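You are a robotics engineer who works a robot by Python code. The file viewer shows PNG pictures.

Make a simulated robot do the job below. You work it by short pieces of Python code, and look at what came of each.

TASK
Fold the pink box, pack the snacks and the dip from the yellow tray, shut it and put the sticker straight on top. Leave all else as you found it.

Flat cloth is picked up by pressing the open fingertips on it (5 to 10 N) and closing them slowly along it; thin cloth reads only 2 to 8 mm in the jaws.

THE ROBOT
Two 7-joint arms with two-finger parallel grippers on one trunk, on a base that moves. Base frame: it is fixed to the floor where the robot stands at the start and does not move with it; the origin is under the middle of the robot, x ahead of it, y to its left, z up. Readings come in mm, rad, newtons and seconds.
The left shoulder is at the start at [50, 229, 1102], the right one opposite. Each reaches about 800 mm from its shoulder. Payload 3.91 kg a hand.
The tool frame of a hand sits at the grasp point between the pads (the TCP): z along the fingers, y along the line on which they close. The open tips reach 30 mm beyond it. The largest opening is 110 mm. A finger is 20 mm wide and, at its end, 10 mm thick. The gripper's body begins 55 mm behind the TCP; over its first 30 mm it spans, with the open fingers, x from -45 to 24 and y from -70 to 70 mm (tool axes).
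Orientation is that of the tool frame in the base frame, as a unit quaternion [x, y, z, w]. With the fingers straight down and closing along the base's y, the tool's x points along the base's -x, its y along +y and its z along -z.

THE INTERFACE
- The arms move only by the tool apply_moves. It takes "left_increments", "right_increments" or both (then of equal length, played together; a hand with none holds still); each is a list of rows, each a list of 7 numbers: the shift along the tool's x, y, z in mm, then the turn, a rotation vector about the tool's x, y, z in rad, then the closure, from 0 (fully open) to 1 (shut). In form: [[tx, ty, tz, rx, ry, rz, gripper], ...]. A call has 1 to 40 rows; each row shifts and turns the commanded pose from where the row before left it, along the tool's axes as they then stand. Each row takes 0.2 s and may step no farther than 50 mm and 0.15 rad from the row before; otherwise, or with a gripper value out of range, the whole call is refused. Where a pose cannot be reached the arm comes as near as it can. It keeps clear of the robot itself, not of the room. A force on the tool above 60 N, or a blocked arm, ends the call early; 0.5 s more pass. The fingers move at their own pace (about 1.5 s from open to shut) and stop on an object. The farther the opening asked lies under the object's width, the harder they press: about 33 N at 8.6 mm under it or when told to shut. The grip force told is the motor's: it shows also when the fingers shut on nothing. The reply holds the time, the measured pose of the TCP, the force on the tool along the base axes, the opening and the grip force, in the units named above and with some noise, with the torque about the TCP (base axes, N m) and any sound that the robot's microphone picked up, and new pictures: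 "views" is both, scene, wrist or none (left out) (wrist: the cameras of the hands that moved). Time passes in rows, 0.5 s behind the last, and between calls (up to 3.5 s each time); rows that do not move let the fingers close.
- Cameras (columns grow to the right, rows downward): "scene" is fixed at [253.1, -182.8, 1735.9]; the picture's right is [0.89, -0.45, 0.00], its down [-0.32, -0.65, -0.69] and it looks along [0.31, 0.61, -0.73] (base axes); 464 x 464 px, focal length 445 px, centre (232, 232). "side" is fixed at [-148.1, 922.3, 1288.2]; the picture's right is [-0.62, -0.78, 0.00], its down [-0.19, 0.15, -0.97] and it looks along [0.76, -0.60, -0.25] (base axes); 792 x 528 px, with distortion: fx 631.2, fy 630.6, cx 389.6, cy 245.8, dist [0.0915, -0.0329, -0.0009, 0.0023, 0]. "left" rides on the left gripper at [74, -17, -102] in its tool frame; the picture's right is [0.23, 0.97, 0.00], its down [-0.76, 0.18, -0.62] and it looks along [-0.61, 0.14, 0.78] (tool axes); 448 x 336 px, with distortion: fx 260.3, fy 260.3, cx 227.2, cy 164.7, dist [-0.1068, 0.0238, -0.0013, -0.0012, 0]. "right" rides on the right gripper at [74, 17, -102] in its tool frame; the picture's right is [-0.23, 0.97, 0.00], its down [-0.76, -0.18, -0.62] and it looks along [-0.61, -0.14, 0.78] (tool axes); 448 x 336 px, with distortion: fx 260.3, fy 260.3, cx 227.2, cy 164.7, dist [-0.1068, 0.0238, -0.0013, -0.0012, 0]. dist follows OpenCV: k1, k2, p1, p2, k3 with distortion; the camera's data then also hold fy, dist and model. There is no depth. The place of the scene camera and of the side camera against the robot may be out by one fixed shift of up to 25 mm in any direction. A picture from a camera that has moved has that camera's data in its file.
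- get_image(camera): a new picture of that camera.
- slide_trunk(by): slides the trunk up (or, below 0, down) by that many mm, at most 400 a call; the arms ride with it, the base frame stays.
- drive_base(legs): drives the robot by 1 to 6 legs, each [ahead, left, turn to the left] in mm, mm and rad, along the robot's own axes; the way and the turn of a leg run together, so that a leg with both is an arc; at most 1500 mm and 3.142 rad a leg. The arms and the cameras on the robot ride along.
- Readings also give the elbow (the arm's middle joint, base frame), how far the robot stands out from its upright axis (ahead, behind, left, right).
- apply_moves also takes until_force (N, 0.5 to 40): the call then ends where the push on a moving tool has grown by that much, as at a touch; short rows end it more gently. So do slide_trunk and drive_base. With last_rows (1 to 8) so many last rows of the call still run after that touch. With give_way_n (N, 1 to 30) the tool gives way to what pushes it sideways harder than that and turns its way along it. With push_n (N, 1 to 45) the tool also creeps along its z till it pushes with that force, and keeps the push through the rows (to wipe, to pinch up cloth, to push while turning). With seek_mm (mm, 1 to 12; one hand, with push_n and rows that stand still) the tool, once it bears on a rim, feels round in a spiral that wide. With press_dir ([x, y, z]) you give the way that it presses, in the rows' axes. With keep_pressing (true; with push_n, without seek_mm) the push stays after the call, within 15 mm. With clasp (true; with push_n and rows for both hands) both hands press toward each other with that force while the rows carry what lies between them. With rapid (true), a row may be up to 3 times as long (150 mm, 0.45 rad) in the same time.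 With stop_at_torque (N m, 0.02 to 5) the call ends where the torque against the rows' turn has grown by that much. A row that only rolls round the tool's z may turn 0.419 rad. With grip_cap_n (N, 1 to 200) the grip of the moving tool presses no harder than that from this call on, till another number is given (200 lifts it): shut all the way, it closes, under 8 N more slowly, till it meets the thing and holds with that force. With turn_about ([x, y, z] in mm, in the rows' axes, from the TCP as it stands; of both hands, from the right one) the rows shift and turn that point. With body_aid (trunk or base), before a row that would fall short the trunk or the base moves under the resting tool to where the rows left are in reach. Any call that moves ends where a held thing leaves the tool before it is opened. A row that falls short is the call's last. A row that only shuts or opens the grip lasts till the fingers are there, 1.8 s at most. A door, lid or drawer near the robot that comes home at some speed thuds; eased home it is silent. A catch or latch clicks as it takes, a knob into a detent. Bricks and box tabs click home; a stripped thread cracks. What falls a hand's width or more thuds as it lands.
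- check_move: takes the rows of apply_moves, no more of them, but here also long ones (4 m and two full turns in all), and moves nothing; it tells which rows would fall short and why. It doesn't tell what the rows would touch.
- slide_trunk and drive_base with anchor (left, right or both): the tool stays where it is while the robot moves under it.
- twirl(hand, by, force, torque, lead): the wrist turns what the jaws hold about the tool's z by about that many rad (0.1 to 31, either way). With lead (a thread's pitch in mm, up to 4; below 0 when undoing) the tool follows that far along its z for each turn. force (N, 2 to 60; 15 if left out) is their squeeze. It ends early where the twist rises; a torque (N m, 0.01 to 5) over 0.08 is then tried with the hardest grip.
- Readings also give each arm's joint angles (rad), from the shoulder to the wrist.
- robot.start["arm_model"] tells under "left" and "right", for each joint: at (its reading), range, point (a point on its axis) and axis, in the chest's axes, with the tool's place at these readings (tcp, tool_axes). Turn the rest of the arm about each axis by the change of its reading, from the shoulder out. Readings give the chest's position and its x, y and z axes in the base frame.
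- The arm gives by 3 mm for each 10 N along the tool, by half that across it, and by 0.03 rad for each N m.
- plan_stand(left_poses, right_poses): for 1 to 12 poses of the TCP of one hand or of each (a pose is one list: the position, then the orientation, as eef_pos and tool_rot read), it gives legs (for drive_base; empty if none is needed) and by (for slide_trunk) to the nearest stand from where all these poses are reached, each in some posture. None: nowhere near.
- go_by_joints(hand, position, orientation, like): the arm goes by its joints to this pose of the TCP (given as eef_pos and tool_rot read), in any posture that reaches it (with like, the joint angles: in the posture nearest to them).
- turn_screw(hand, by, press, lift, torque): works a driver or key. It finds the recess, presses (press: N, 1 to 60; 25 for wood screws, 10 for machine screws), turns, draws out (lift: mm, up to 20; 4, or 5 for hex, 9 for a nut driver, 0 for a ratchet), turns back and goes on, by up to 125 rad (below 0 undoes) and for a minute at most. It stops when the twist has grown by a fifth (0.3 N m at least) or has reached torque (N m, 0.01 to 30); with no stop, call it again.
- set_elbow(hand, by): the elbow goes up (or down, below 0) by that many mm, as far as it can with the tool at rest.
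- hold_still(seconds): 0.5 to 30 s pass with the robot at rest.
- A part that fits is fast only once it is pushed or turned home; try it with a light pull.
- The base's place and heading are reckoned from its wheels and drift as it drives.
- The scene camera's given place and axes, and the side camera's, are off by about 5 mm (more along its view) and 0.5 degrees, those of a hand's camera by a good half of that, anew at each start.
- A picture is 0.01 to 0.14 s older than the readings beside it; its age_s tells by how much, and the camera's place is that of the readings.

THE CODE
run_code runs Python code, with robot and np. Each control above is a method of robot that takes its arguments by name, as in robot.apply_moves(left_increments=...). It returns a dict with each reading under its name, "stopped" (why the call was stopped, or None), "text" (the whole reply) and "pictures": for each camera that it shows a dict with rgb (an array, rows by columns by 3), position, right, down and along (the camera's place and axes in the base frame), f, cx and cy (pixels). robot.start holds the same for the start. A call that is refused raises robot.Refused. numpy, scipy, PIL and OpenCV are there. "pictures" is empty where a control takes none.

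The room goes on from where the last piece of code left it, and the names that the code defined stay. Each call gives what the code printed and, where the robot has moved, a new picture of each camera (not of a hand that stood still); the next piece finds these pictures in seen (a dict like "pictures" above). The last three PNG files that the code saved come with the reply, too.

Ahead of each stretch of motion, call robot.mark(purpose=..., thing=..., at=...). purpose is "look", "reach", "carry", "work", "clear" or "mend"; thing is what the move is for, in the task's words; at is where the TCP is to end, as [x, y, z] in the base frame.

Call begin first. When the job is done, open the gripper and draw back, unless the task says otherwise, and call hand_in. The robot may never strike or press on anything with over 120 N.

Request:
begin()

```text
The code runs in /workdir/runs/start0.
time: 0.0
left_eef_pos: [361.0, 451.0, 1022.5]
left_tool_rot: [0.0, 1.0, 0.0, 0.0]
left_ft_force: [-0.2, 0.4, -0.1]
left_wrist_torque: [-0.03, -0.03, -0.04]
left_opening: 110.1
left_gripper_force: 0.0
left_joint angles: [0.888, 1.433, -0.461, 1.862, 1.611, -2.011, 0.387]
left_elbow: [98.9, 535.7, 1082.0]
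right_eef_pos: [417.1, -6.5, 1017.9]
right_tool_rot: [-0.001, 1.0, -0.001, 0.0]
right_ft_force: [0.6, -0.2, 0.0]
right_wrist_torque: [0.03, -0.01, -0.02]
right_opening: 109.9
right_gripper_force: 0.1
right_joint angles: [1.55, 0.232, -1.204, 1.66, -1.56, 1.934, -1.716]
right_elbow: [355.3, -281.6, 1101.5]
trunk travel left (down, up): [-322.0, 181.0]
robot x, y, heading: [-2.1, -4.9, -0.004]
stands out: [461.0, 295.0, 596.0, 344.0]
chest position: [0.0, 0.1, 1102.4]
chest axes: [[1.0, 0.0, 0.0], [0.0, 1.0, 0.0], [0.0, 0.0, 1.0]]
at 0 s; pictures: scene, right, left, side
```

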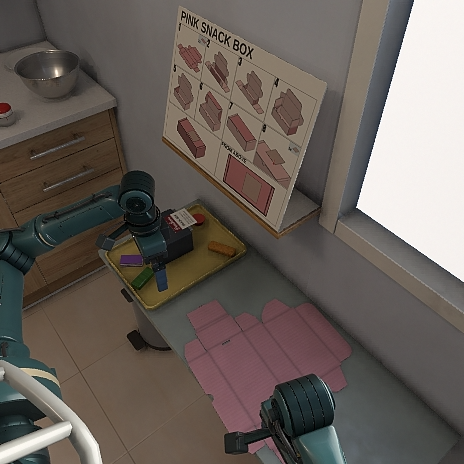

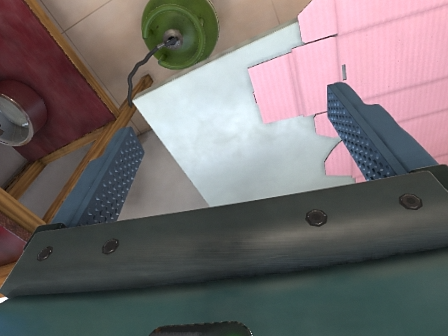

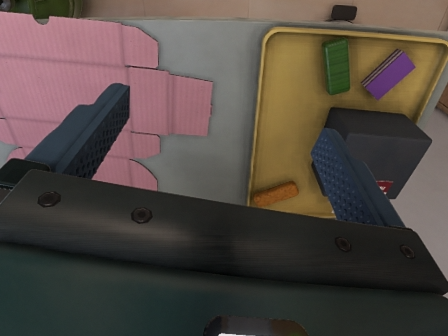

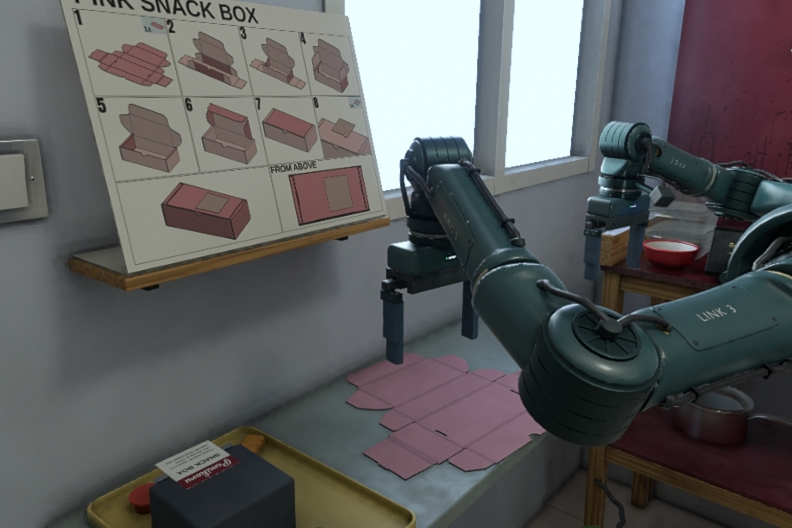

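```python
import numpy as np, cv2, os, json
from PIL import Image
print(robot.start.keys())
print({k:(v if k!='pictures' else None) for k,v in robot.start.items() if k not in('text',)})
P=robot.start['pictures']
for k,v in P.items():
    print(k,{a:(b if a!='rgb' else b.shape) for a,b in v.items()})
def up(img,box,s,name):
    x0,y0,x1,y1=box
    c=img[y0:y1,x0:x1]
    c=cv2.resize(c,None,fx=s,fy=s,interpolation=cv2.INTER_CUBIC)
    Image.fromarray(c).save(name)
up(P['side']['rgb'],(50,0,400,290),4,'a.png')
up(P['scene']['rgb'],(150,0,340,240),5,'b.png')
up(P['scene']['rgb'],(90,170,380,464),4,'c.png')
```

```text
dict_keys(['stopped', 'text', 'time', 'left_eef_pos', 'left_tool_rot', 'left_ft_force', 'left_wrist_torque', 'left_opening', 'left_gripper_force', 'left_joint angles', 'left_elbow', 'right_eef_pos', 'right_tool_rot', 'right_ft_force', 'right_wrist_torque', 'right_opening', 'right_gripper_force', 'right_joint angles', 'right_elbow', 'trunk travel left (down, up)', 'robot x, y, heading', 'stands out', 'chest position', 'chest axes', 'pictures', 'arm_model'])
{'stopped': None, 'time': 0.0, 'left_eef_pos': [361.0, 451.0, 1022.5], 'left_tool_rot': [0.0, 1.0, 0.0, 0.0], 'left_ft_force': [-0.2, 0.4, -0.1], 'left_wrist_torque': [-0.03, -0.03, -0.04], 'left_opening': 110.1, 'left_gripper_force': 0.0, 'left_joint angles': [0.888, 1.433, -0.461, 1.862, 1.611, -2.011, 0.387], 'left_elbow': [98.9, 535.7, 1082.0], 'right_eef_pos': [417.1, -6.5, 1017.9], 'right_tool_rot': [-0.001, 1.0, -0.001, 0.0], 'right_ft_force': [0.6, -0.2, 0.0], 'right_wrist_torque': [0.03, -0.01, -0.02], 'right_opening': 109.9, 'right_gripper_force': 0.1, 'right_joint angles': [1.55, 0.232, -1.204, 1.66, -1.56, 1.934, -1.716], 'right_elbow': [355.3, -281.6, 1101.5], 'trunk travel left (down, up)': [-322.0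, 181.0], 'robot x, y, heading': [-2.1, -4.9, -0.004], 'stands out': [461.0, 295.0, 596.0, 344.0], 'chest position': [0.0, 0.1, 1102.4], 'chest axes': [[1.0, 0.0, 0.0], [0.0, 1.0, 0.0], [0.0, 0.0, 1.0]], 'pictures': None, 'arm_model': {'left': {'at': [0.88872, 1.43274, -0.46059, 1.86157, 1.61111, -2.0101, 0.38816], 'range': [[-1.15192, 2.96706], [-0.40143, 2.56563], [-2.56563, 2.56563], [0.03491, 2.51327], [-2.86234, 2.86234], [-2.00713, 2.00713], [-3.00197, 3.00197]], 'point': [[50.0, 164.6, 0.0], [50.0, 229.0, 0.0], [59.9, 321.1, -8.1], [101.3, 534.8, -18.5], [188.9, 520.6, 23.0], [359.8, 450.7, 109.8], [359.8, 450.7, 54.8]], 'axis': [[0.0, -1.0, 0.0], [0.6303, 0.0, 0.7763], [-0.1069, -0.9905, 0.0868], [0.4087, -0.1233, -0.9043], [-0.8377, 0.3426, -0.4253], [-0.3785, -0.9256, -0.0002], [-0.0001, -0.0002, 1.0]], 'slides': [False, False, False, False, False, False, False], 'tcp': [359.8, 450.7, -80.2], 'tool_axes': [[-1.0, -0.0001, -0.0001], [-0.0001, 1.0, 0.0002], [0.0001, 0.0002, -1.0]]}, 'right': {'at': [1.54933, 0.23213, -1.20375, 1.65946, -1.55945, 1.9333, -1.71601], 'range': [[-1.15192, 2.96706], [-0.40143, 2.56563], [-2.56563, 2.56563], [0.03491, 2.51327], [-2.86234, 2.86234], [-2.00713, 2.00713], [-3.00197, 3.00197]], 'point': [[50.0, -164.6, 0.0], [50.0, -229.0, 0.0], [140.5, -250.4, -1.9], [356.1, -282.2, 0.6], [388.8, -196.3, 34.9], [416.4, -7.6, 107.2], [416.4, -7.6, 52.2]], 'axis': [[0.0, -1.0, 0.0], [-0.0215, 0.0, -0.9998], [0.9729, -0.2301, -0.0209], [-0.0625, -0.3493, 0.9349], [0.1353, 0.9251, 0.3547], [-0.9895, 0.1447, 0.0], [0.0, 0.0, -1.0]], 'slides': [False, False, False, False, False, False, False], 'tcp': [416.4, -7.6, -82.8], 'tool_axes': [[-1.0, 0.0, 0.0], [0.0, 1.0, 0.0], [0.0, 0.0, -1.0]]}}}
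scene {'position': array([ 253.1, -182.8, 1735.9]), 'right': array([ 0.8947, -0.4468,  0.    ]), 'down': array([-0.3246, -0.65  , -0.6871]), 'along': array([ 0.307 ,  0.6148, -0.7265]), 'f': 444.8, 'cx': 232.0, 'cy': 232.0, 'age_s': 0.091, 'rgb': (464, 464, 3)}
right {'position': array([ 343.1,   10.1, 1122.8]), 'right': array([ 2.272e-01,  9.738e-01, -1.000e-04]), 'down': array([ 0.7602, -0.1772,  0.6251]), 'along': array([ 0.6087, -0.1421, -0.7806]), 'f': 260.3, 'cx': 227.2, 'cy': 164.7, 'fy': 260.3, 'dist': array([-0.1068,  0.0238, -0.0013, -0.0012,  0.    ]), 'model': 'radial', 'age_s': 0.096, 'rgb': (336, 448, 3)}
left {'position': array([ 285.1,  434.5, 1125.7]), 'right': array([-2.284e-01,  9.735e-01,  6.000e-04]), 'down': array([0.7614, 0.1782, 0.6234]), 'along': array([ 0.6068,  0.1428, -0.7819]), 'f': 260.3, 'cx': 227.2, 'cy': 164.7, 'fy': 260.3, 'dist': array([-0.1068,  0.0238, -0.0013, -0.0012,  0.    ]), 'model': 'radial', 'age_s': 0.125, 'rgb': (336, 448, 3)}
side {'position': array([-148.1,  922.3, 1288.2]), 'right': array([-0.623 , -0.7822,  0.    ]), 'down': array([-0.1941,  0.1546, -0.9687]), 'along': array([ 0.7578, -0.6035, -0.2481]), 'f': 631.2, 'cx': 389.6, 'cy': 245.8, 'fy': 630.6, 'dist': array([ 0.0915, -0.0329, -0.0009,  0.0023,  0.    ]), 'model': 'radial', 'age_s': 0.093, 'rgb': (528, 792, 3)}
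at 0 s; pictures: a.png, b.png, c.png
```

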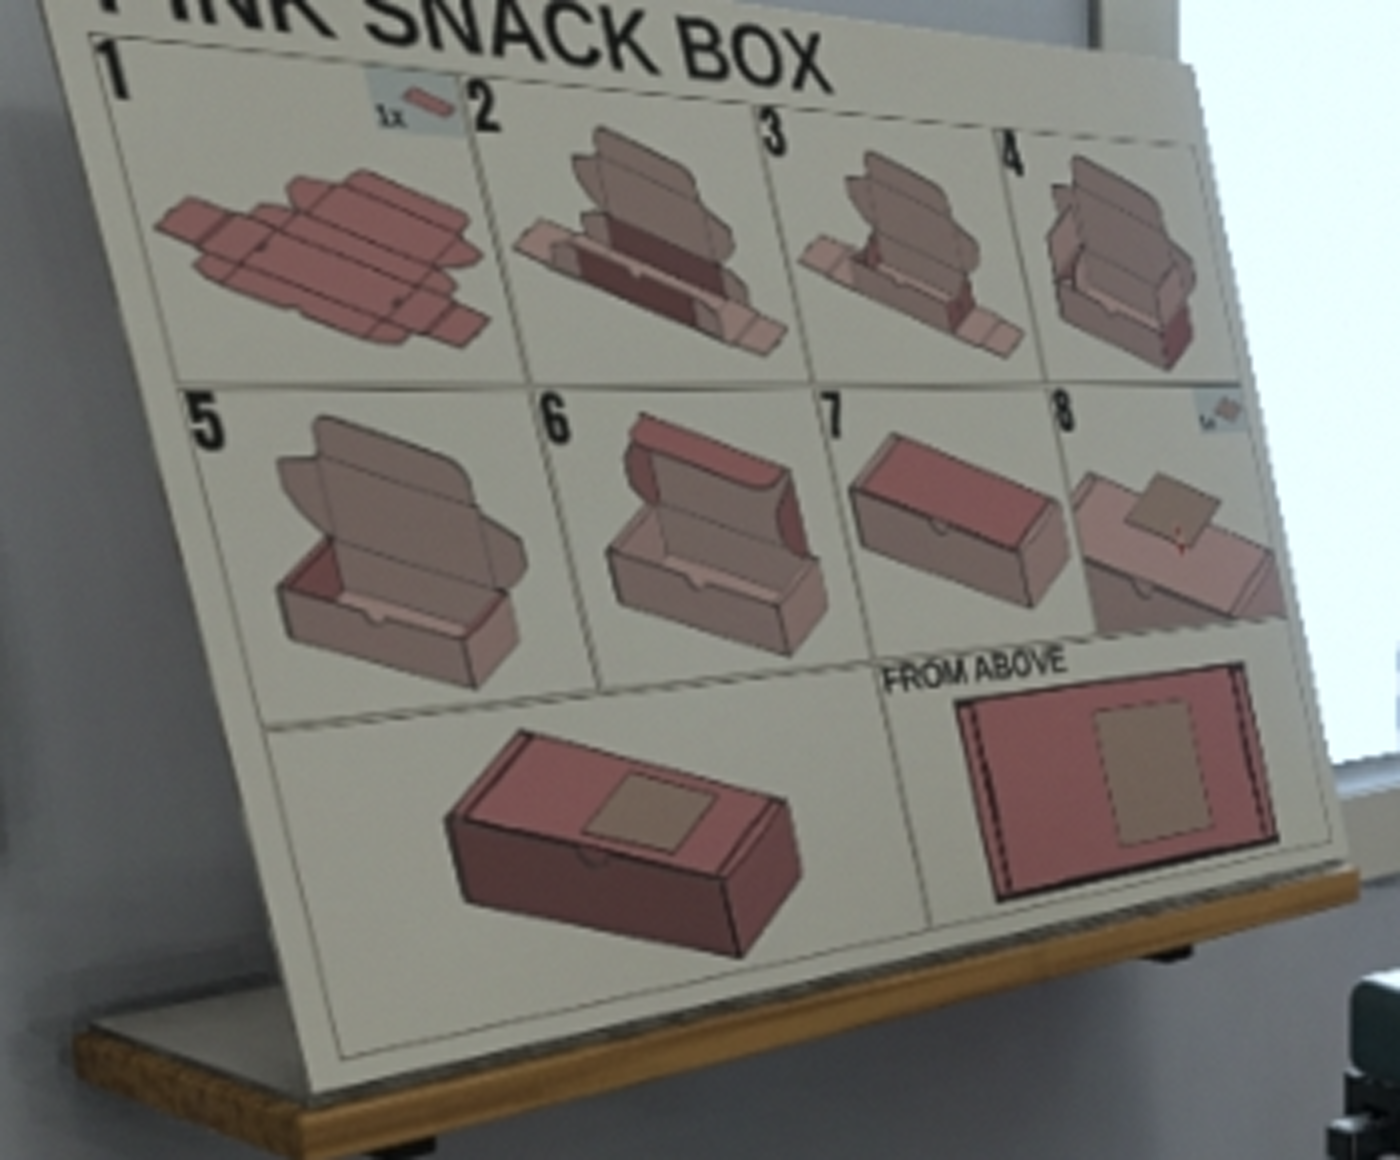

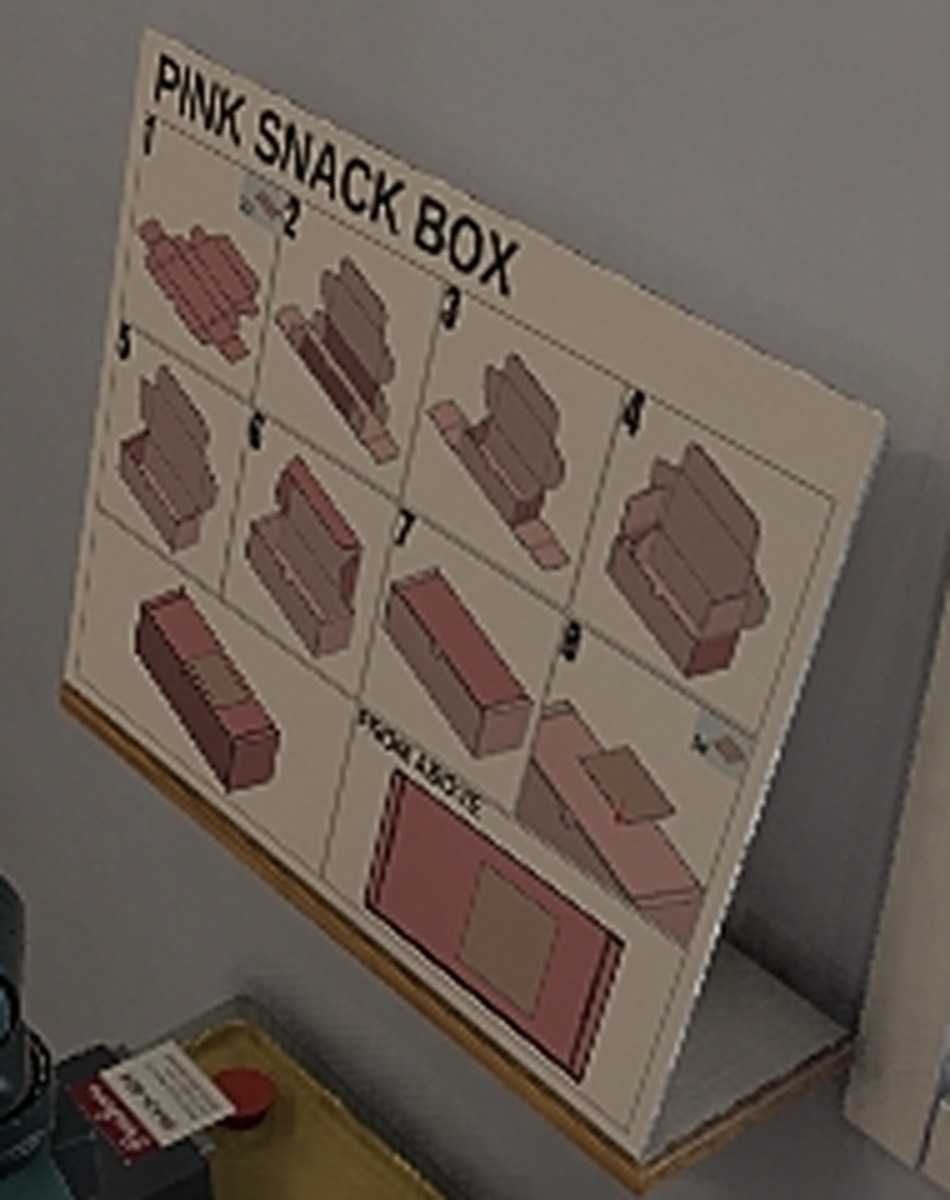

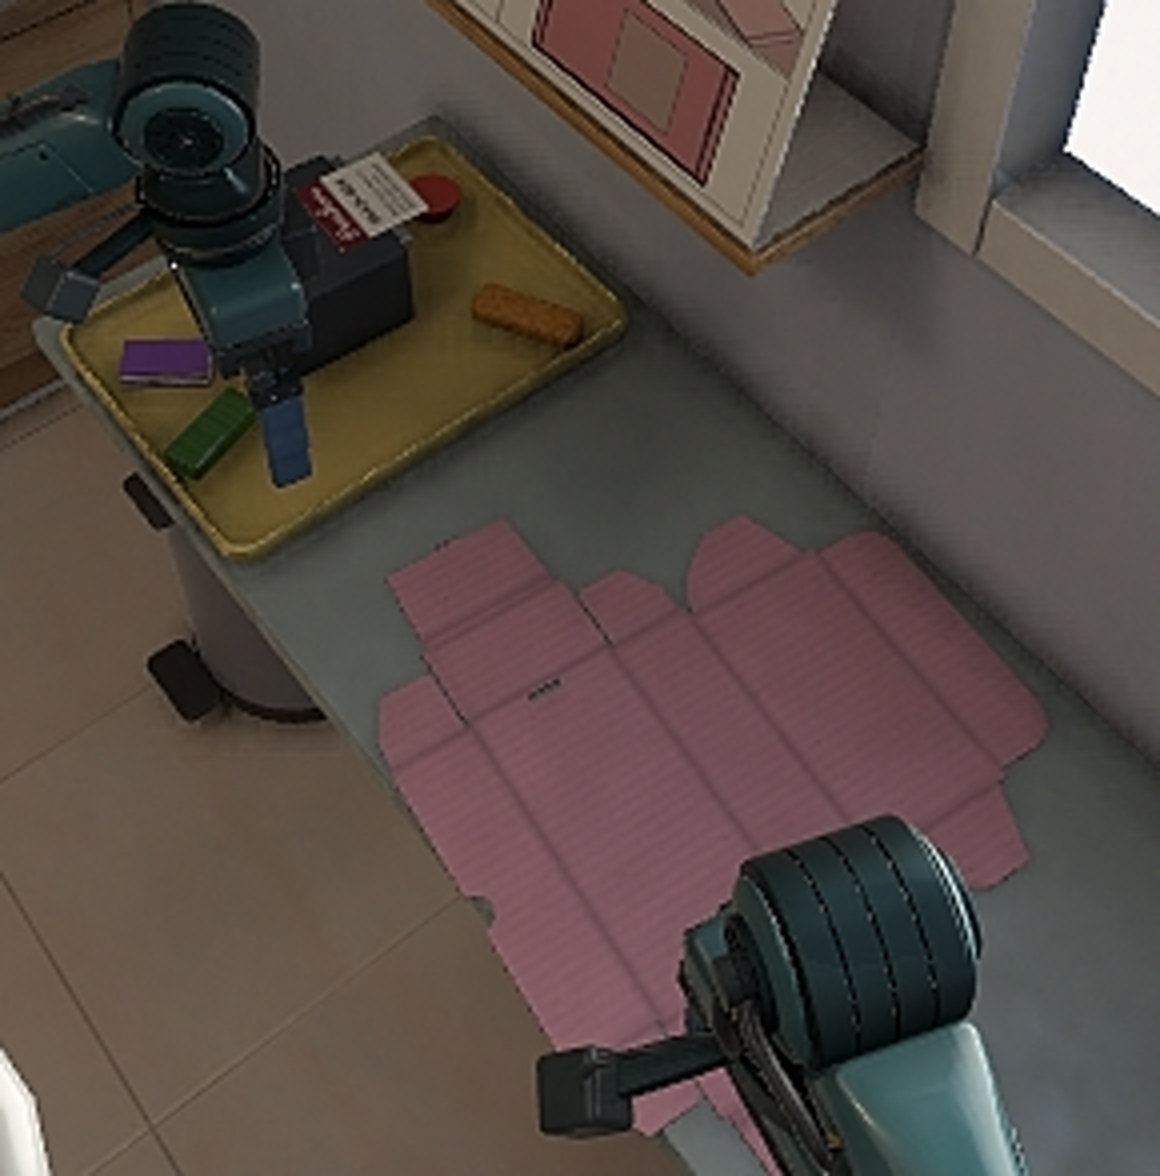

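```python
def grab(cam,n=6):
    ims=[];d=None
    for i in range(n):
        r=robot.get_image(camera=cam)
        d=r['pictures'][cam] if 'pictures' in r else r
        ims.append(d['rgb'].astype(np.float32))
    d=dict(d); d['rgb']=np.clip(np.mean(ims,0),0,255).astype(np.uint8)
    return d
S0={c:grab(c) for c in ['scene','side','left','right']}
for k,v in S0.items():
    print(k,{a:(b if a!='rgb' else b.shape) for a,b in v.items()})
def upg(img,box,s,name,step=20,gain=1.0):
    x0,y0,x1,y1=box
    c=img[y0:y1,x0:x1]
    c=cv2.resize(c,None,fx=s,fy=s,interpolation=cv2.INTER_CUBIC)
    c=np.clip(c.astype(np.float32)*gain,0,255).astype(np.uint8).copy()
    if step:
      for x in range((x0//step+1)*step,x1,step):
        X=int((x-x0+0.5)*s); cv2.line(c,(X,0),(X,8),(255,255,0),1); cv2.putText(c,str(x),(X-12,20),0,0.4,(255,255,0),1)
      for y in range((y0//step+1)*step,y1,step):
        Y=int((y-y0+0.5)*s); cv2.line(c,(0,Y),(8,Y),(255,255,0),1); cv2.putText(c,str(y),(10,Y+4),0,0.4,(255,255,0),1)
    Image.fromarray(c).save(name)
upg(S0['side']['rgb'],(330,330,570,500),6,'a.png',gain=1.5)
upg(S0['left']['rgb'],(0,0,448,240),3,'b.png')
upg(S0['side']['rgb'],(70,410,430,528),4,'c.png',gain=1.5)
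```

```text
scene {'position': array([ 253.1, -182.8, 1735.9]), 'right': array([ 0.8947, -0.4468,  0.    ]), 'down': array([-0.3246, -0.65  , -0.6871]), 'along': array([ 0.307 ,  0.6148, -0.7265]), 'f': 444.8, 'cx': 232.0, 'cy': 232.0, 'age_s': 0.091, 'rgb': (464, 464, 3)}
side {'position': array([-148.1,  922.3, 1288.2]), 'right': array([-0.623 , -0.7822,  0.    ]), 'down': array([-0.1941,  0.1546, -0.9687]), 'along': array([ 0.7578, -0.6035, -0.2481]), 'f': 631.2, 'cx': 389.6, 'cy': 245.8, 'fy': 630.6, 'dist': array([ 0.0915, -0.0329, -0.0009,  0.0023,  0.    ]), 'model': 'radial', 'age_s': 0.093, 'rgb': (528, 792, 3)}
left {'position': array([ 285.1,  434.5, 1125.7]), 'right': array([-2.284e-01,  9.735e-01,  6.000e-04]), 'down': array([0.7614, 0.1782, 0.6234]), 'along': array([ 0.6068,  0.1428, -0.7819]), 'f': 260.3, 'cx': 227.2, 'cy': 164.7, 'fy': 260.3, 'dist': array([-0.1068,  0.0238, -0.0013, -0.0012,  0.    ]), 'model': 'radial', 'age_s': 0.125, 'rgb': (336, 448, 3)}
right {'position': array([ 343.1,   10.1, 1122.8]), 'right': array([ 2.272e-01,  9.738e-01, -1.000e-04]), 'down': array([ 0.7602, -0.1772,  0.6251]), 'along': array([ 0.6087, -0.1421, -0.7806]), 'f': 260.3, 'cx': 227.2, 'cy': 164.7, 'fy': 260.3, 'dist': array([-0.1068,  0.0238, -0.0013, -0.0012,  0.    ]), 'model': 'radial', 'age_s': 0.096, 'rgb': (336, 448, 3)}
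at 0 s; pictures: a.png, b.png, c.png
```

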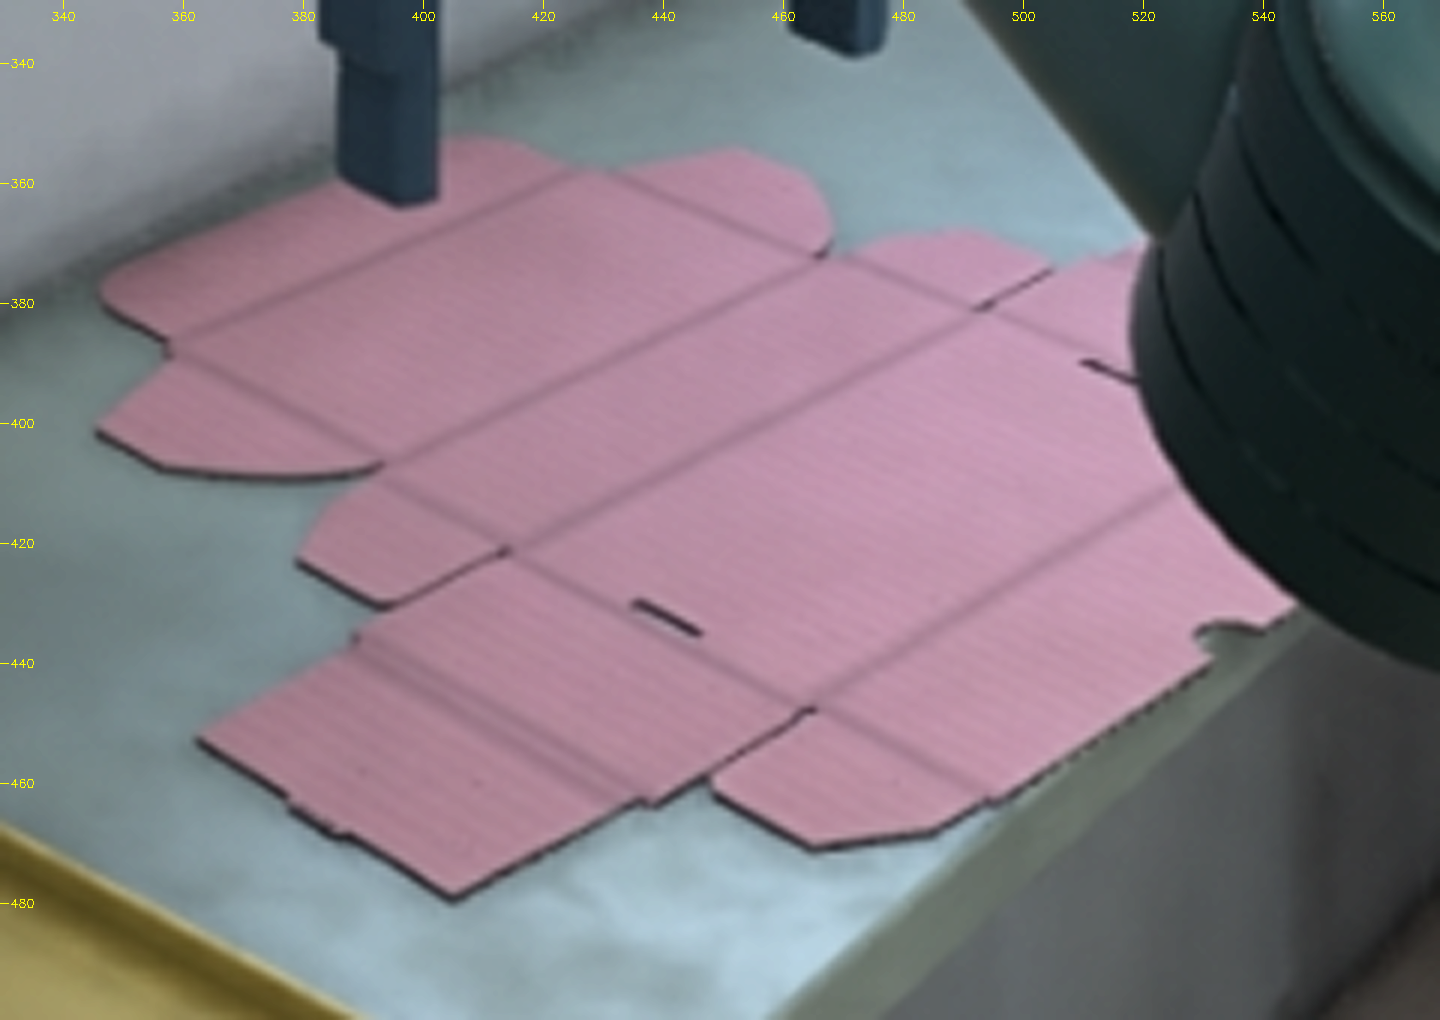

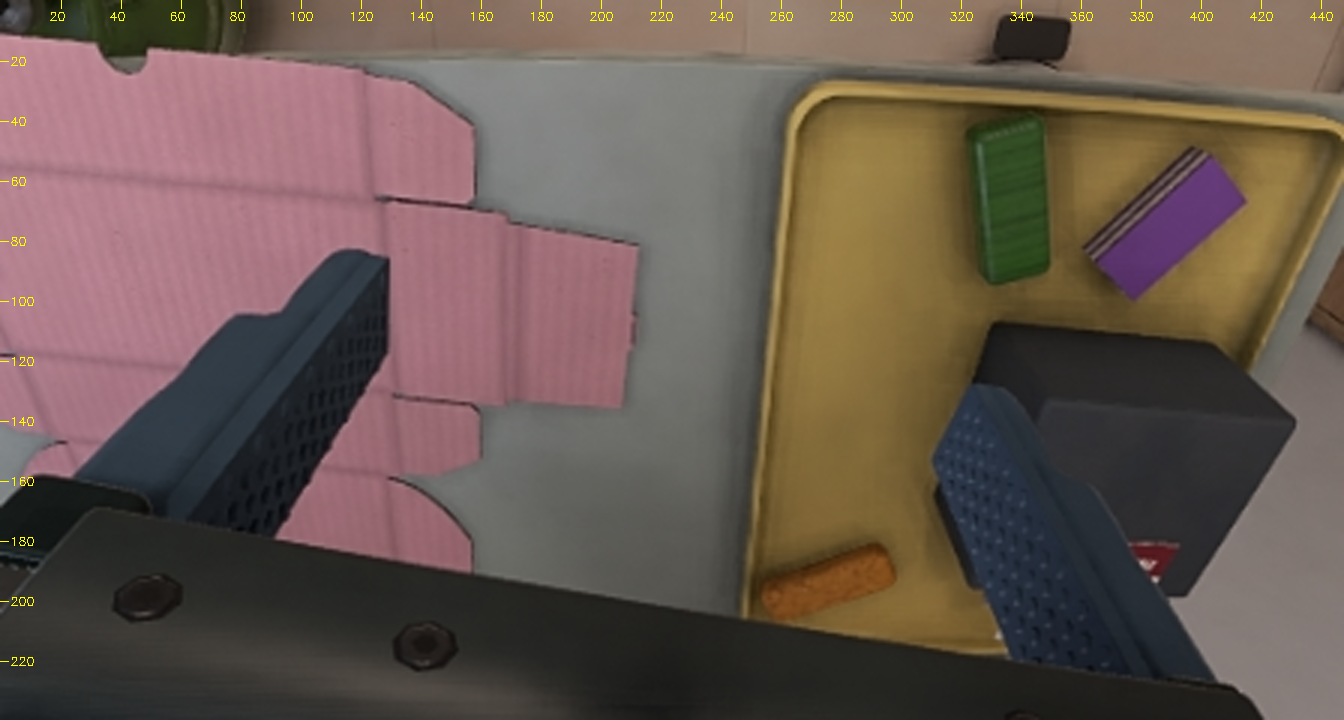

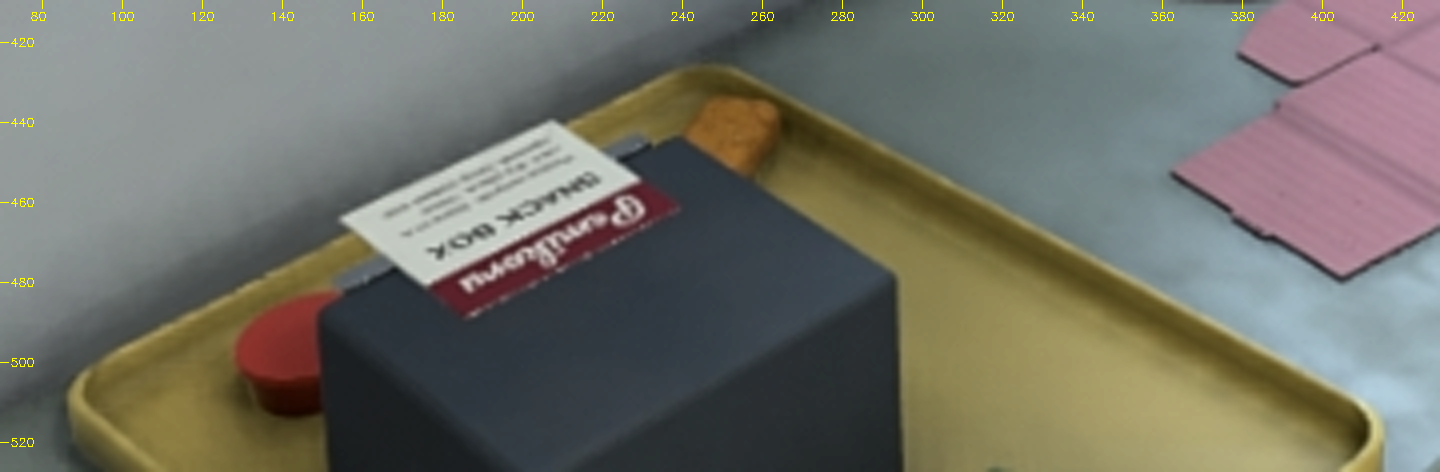

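```python
upg(S0['scene']['rgb'],(175,290,365,464),7,'a.png',gain=1.6,step=10)
upg(S0['right']['rgb'],(220,0,448,200),6,'b.png',gain=0.9,step=10)
upg(S0['scene']['rgb'],(95,190,255,320),8,'c.png',gain=1.8,step=10)
```

```text
at 0 s; pictures: a.png, b.png, c.png
```

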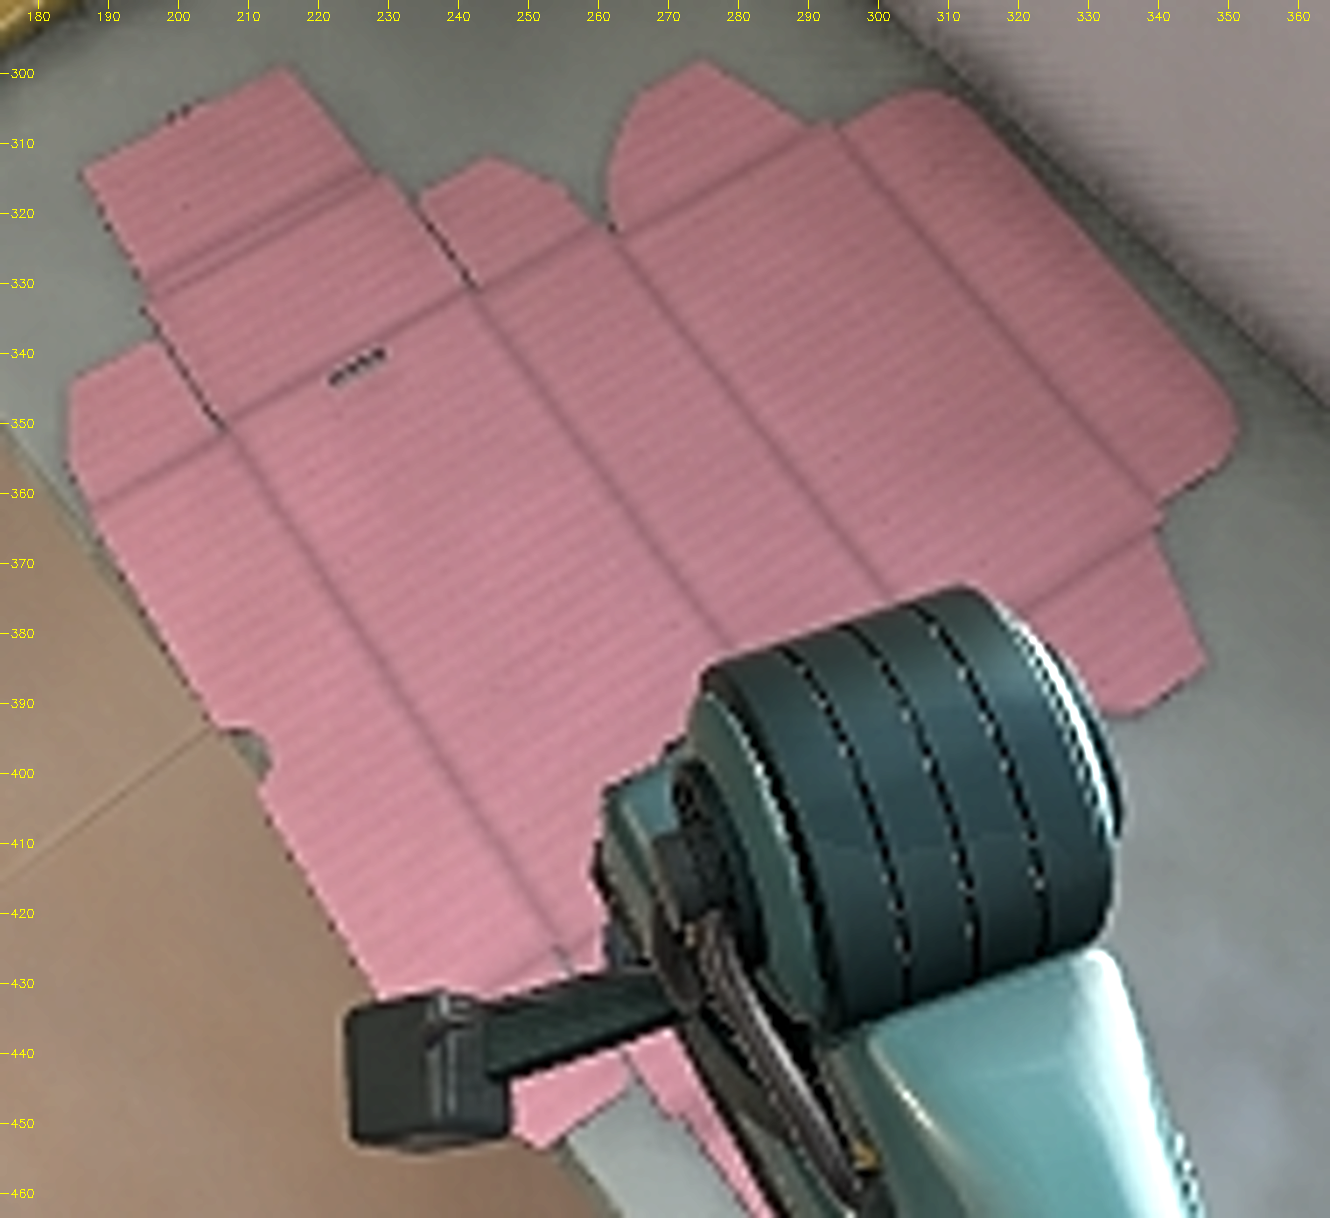

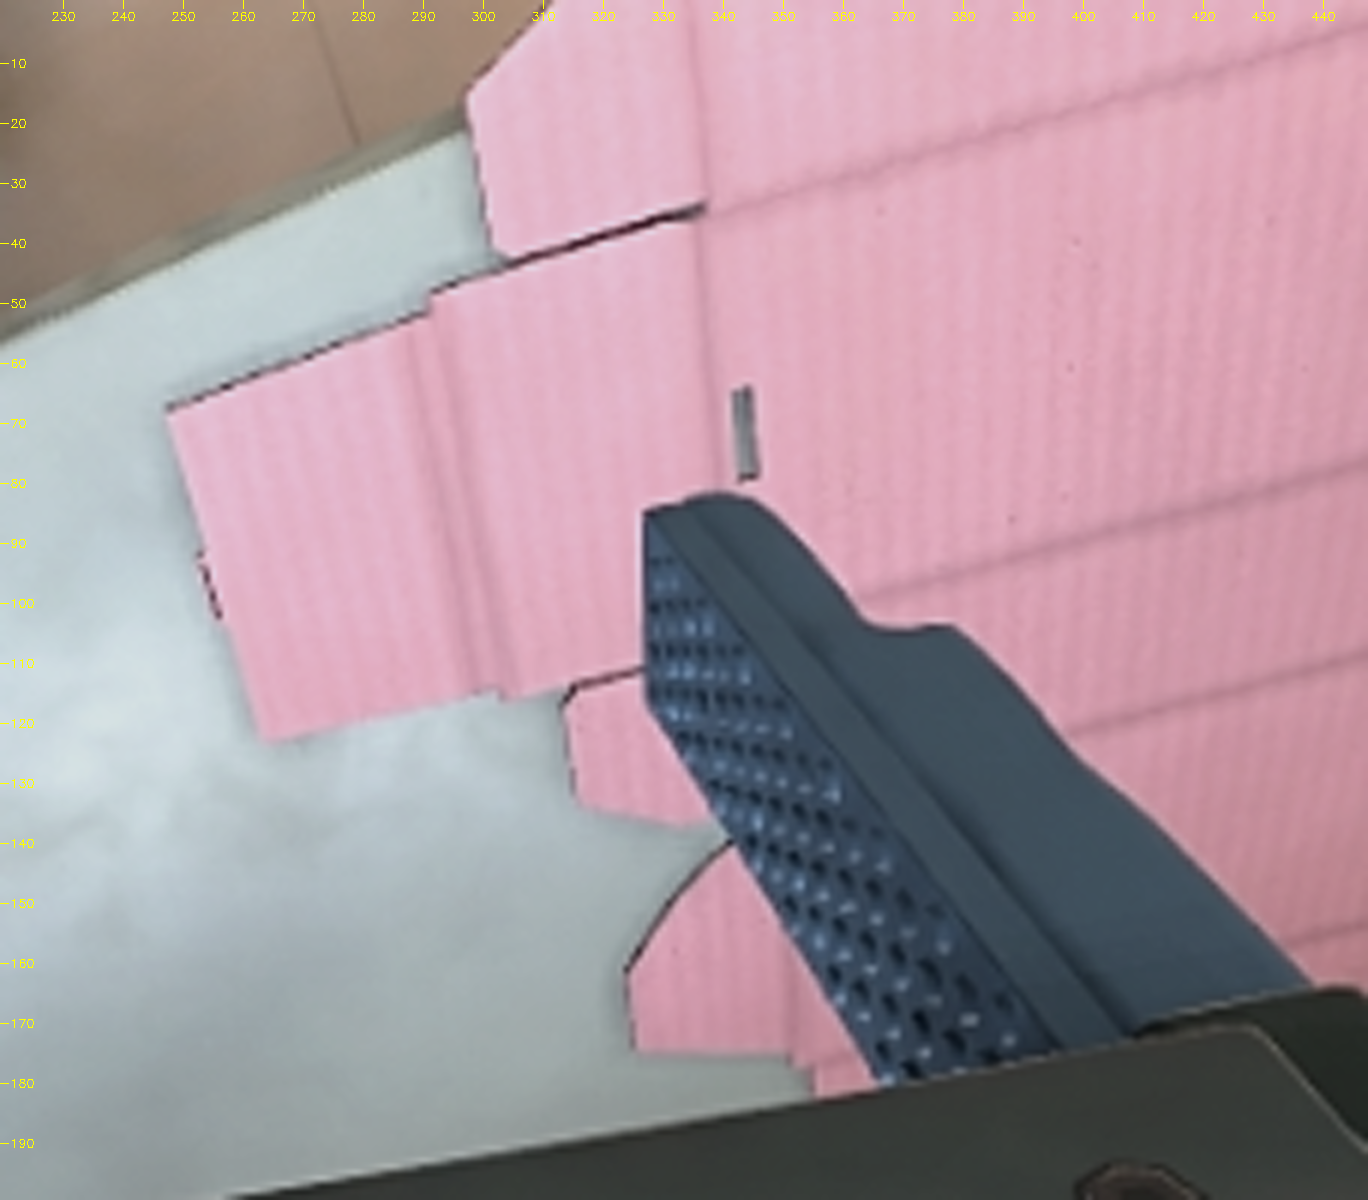

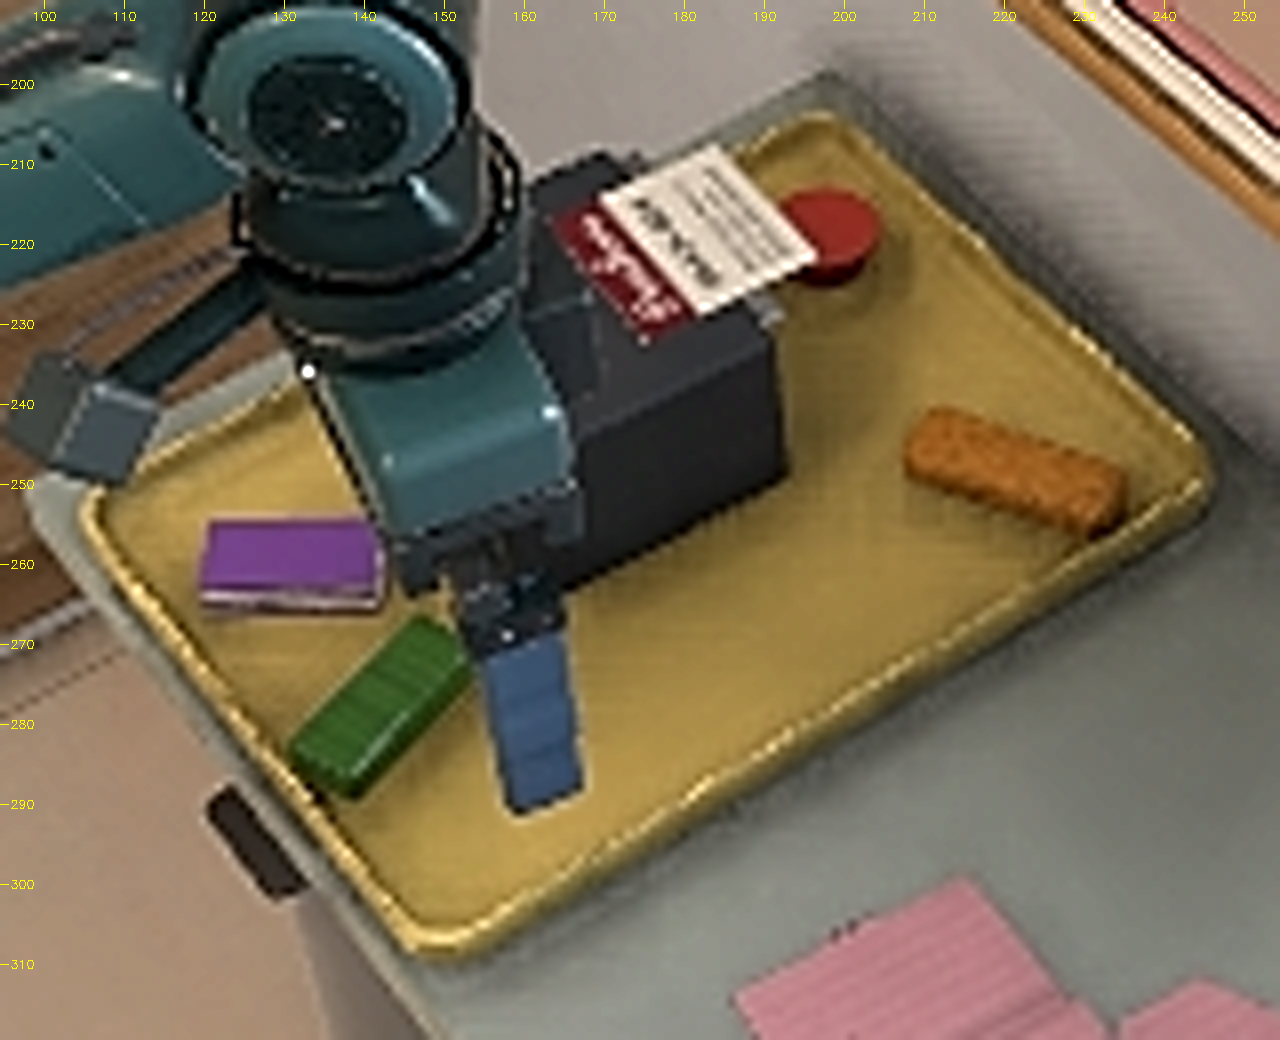

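```python
from scipy.spatial.transform import Rotation as Rot
from scipy.optimize import least_squares
def camK(c):
    K=np.array([[c['f'],0,c['cx']],[0,c.get('fy',c['f']),c['cy']],[0,0,1.]])
    D=np.array(c.get('dist',np.zeros(5)),float)
    R=np.array([c['right'],c['down'],c['along']],float)
    u,s,vt=np.linalg.svd(R); R=u@vt
    return K,D,R,np.array(c['position'],float)
def proj(c,X):
    K,D,R,p=camK(c); X=np.atleast_2d(np.array(X,float))
    Y=(X-p)@R.T; x=Y[:,0]/Y[:,2]; y=Y[:,1]/Y[:,2]; r2=x*x+y*y
    k=1+D[0]*r2+D[1]*r2**2+D[4]*r2**3
    xd=x*k+2*D[2]*x*y+D[3]*(r2+2*x*x); yd=y*k+D[2]*(r2+2*y*y)+2*D[3]*x*y
    return np.stack([K[0,0]*xd+K[0,2],K[1,1]*yd+K[1,2]],1)
def ray(c,uv):
    K,D,R,p=camK(c)
    n=cv2.undistortPointsIter(np.array(uv,float).reshape(1,1,2),K,D,None,None,(3,50,1e-9)).ravel()
    d=R.T@np.array([n[0],n[1],1]); return p,d/np.linalg.norm(d)
def onz(c,uv,z):
    p,d=ray(c,uv); return p+d*(z-p[2])/d[2]
def tri(obs):
    A=np.zeros((3,3));b=np.zeros(3)
    for c,uv in obs:
        p,d=ray(c,uv); M=np.eye(3)-np.outer(d,d); A+=M;b+=M@p
    X=np.linalg.solve(A,b)
    return X,[np.round(proj(c,X)[0]-uv,1) for c,uv in obs]
def adj(c,dp,dr):
    c=dict(c); R=Rot.from_rotvec(dr).as_matrix()
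    c['position']=np.array(c['position'])+dp
    for k in('right','down','along'): c[k]=R@np.array(c[k])
    return c
obs={
'ILF':{'side':(405.3,479.0),'scene':(186.2,314.4),'left':(212.5,81.2)},
'ILB':{'side':(362.3,452.3),'scene':(215.4,298.6),'left':(206.8,135.5)},
'FL':{'side':(464.8,447.5),'scene':(206.8,351.2),'left':(124.8,65.8)},
'BL':{'side':(414.5,421.7),'scene':(242.2,331.2),'left':(130.5,131.8)},
'HL':{'side':(393.7,407),'scene':(262.6,323.2),'left':(129.2,158.8)},
'WL':{'side':(345.7,401),'scene':(275.1,297.9)},
'WR':{'side':(452.8,354.2),'scene':(346.9,384.1),'right':(325.5,174.8)},
'SL':{'side':(440.7,432.3),'scene':(225.5,341.9)},
'FR':{'scene':(253.9,424.5),'right':(337,34.7)},
'N1':{'scene':(204.9,393.0),'left':(49.2,15.3),'side':(531.3,439)},
}
for k,o in obs.items():
    X,e=tri([(S0[c],uv) for c,uv in o.items()]); print(k,X.round(1),e)
names=list(obs); cams=['scene','side','left','right']
def unpack(v):
    C={};sh=v[0:3]
    for i,c in enumerate(cams):
        C[c]=adj(S0[c],v[3+6*i:6+6*i]+(sh if i<2 else 0),v[6+6*i:9+6*i])
    return C,v[27],v[28:].reshape(-1,2)
def res(v):
    C,z,XY=unpack(v); r=[v[0:3]/14]
    for i,c in enumerate(cams):
        s=1 if i<2 else 0.55
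        r+= [v[3+6*i:6+6*i]/(3.5*s),v[6+6*i:9+6*i]/(0.006*s)]
    for j,k in enumerate(names):
        for c,uv in obs[k].items():
            r.append((proj(C[c],[*XY[j],z])[0]-uv)/0.6)
    return np.concatenate(r)
v0=np.zeros(28+2*len(names)); v0[27]=820
for j,k in enumerate(names): v0[28+2*j:30+2*j]=tri([(S0[c],uv) for c,uv in obs[k].items()])[0][:2]
sol=least_squares(res,v0); C0,ZT,XY=unpack(sol.x)
cov=np.linalg.inv(sol.jac.T@sol.jac)
print(sol.cost,sol.x[:27].round(3),ZT,np.sqrt(cov[27,27]))
for k,p in zip(names,XY): print(k,p.round(1))
def ortho(c,z,xr,yr,s=2.0,gain=1.0,grid=50):
    xs=np.arange(xr[1],xr[0],-1/s); ys=np.arange(yr[1],yr[0],-1/s)
    Y,X=np.meshgrid(ys,xs); Pn=np.stack([X.ravel(),Y.ravel(),np.full(X.size,z)],1)
    uv=proj(c,Pn).astype(np.float32)
    K,D,R,p=camK(c); Yc=(Pn-p)@R.T
    uv[(Yc[:,2]<=0)|((Yc[:,0]**2+Yc[:,1]**2)>1.7*Yc[:,2]**2)]=-10
    im=cv2.remap(c['rgb'],uv[:,0].reshape(X.shape),uv[:,1].reshape(X.shape),cv2.INTER_CUBIC)
    im=np.clip(im*float(gain),0,255).astype(np.uint8)
    if grid:
        for x in range(int(np.ceil(xr[0]/grid))*grid,int(xr[1]),grid):
            r=int(round((xr[1]-x)*s)); cv2.line(im,(0,r),(12,r),(255,255,0),1); cv2.putText(im,str(x),(14,r+4),0,0.4,(255,255,0),1)
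            for y in range(int(np.ceil(yr[0]/grid))*grid,int(yr[1]),grid):
                cc=int(round((yr[1]-y)*s)); cv2.drawMarker(im,(cc,r),(0,255,255),cv2.MARKER_CROSS,6,1)
        for y in range(int(np.ceil(yr[0]/grid))*grid,int(yr[1]),grid):
            cc=int(round((yr[1]-y)*s)); cv2.putText(im,str(y),(cc-12,14),0,0.4,(255,255,0),1)
    return im
Image.fromarray(ortho(C0['scene'],ZT,(250,720),(-150,750),1.6,1.6)).save('a.png')
Image.fromarray(ortho(C0['side'],ZT,(250,720),(-150,750),1.6,1.4)).save('b.png')
l=ortho(C0['left'],ZT,(250,720),(-150,750),1.6); r=ortho(C0['right'],ZT,(250,720),(-150,750),1.6)
k=int((750-170)*1.6); l[:,k:]=r[:,k:]
Image.fromarray(l).save('c.png')
```

```text
ILF [426.9 438.1 766. ] [array([-0.2,  4.3]), array([-1.8, -1.8]), array([-5.7,  2.4])]
ILB [515.  447.  767.1] [array([-1.2,  3.1]), array([-1.3, -1.5]), array([-4.6,  0.7])]
FL [432.2 317.4 764.6] [array([1.2, 3.4]), array([-1.1, -0.9]), array([-3. ,  3.4])]
BL [535.8 327.4 764.8] [array([0., 2.]), array([-0.2, -1.1]), array([-2.2,  0.3])]
HL [592.3 324.9 765.2] [array([-0.4,  1.9]), array([-0.2, -1.2]), array([-2.4, -0. ])]
WL [658.3 373.8 767.4] [array([0.6, 0.5]), array([ 0.2, -0.4])]
WR [680.5 104.6 770.9] [array([-0.6, -0.1]), array([-2.9, -3.3]), array([-5.6,  0.7])]
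SL [485.5 315.9 768.1] [array([1. , 0.7]), array([ 0.4, -0.7])]
FR [447.  121.1 770.3] [array([-4.2, -3.4]), array([-7.9,  5.2])]
N1 [384.8 222.8 768. ] [array([-1.3, -0.3]), array([-0.5,  5.3]), array([2.6, 2.3])]
4.338855448239503 [-1.2543e+01  1.0340e+01  1.0491e+01  2.9700e-01  1.2240e+00  3.1100e-01
  4.0000e-03  1.0000e-03 -0.0000e+00 -1.0810e+00 -5.7800e-01  3.4500e-01
 -2.0000e-03 -2.0000e-03 -1.0000e-03  3.3000e-01  3.4000e-02 -4.6000e-02
  0.0000e+00 -0.0000e+00 -0.0000e+00 -9.3000e-02 -2.2900e-01 -1.5200e-01
 -0.0000e+00  0.0000e+00 -0.0000e+00] 784.3528737326601 2.722193312453027
ILF [415.1 444.8]
ILB [501.7 453.3]
FL [419.3 327.6]
BL [520.5 337.2]
HL [575.9 334.6]
WL [642.2 385.3]
WR [667.8 110.4]
SL [470.5 328. ]
FR [438.4 126.1]
N1 [374.1 234.2]
at 0 s; pictures: a.png, b.png, c.png
```

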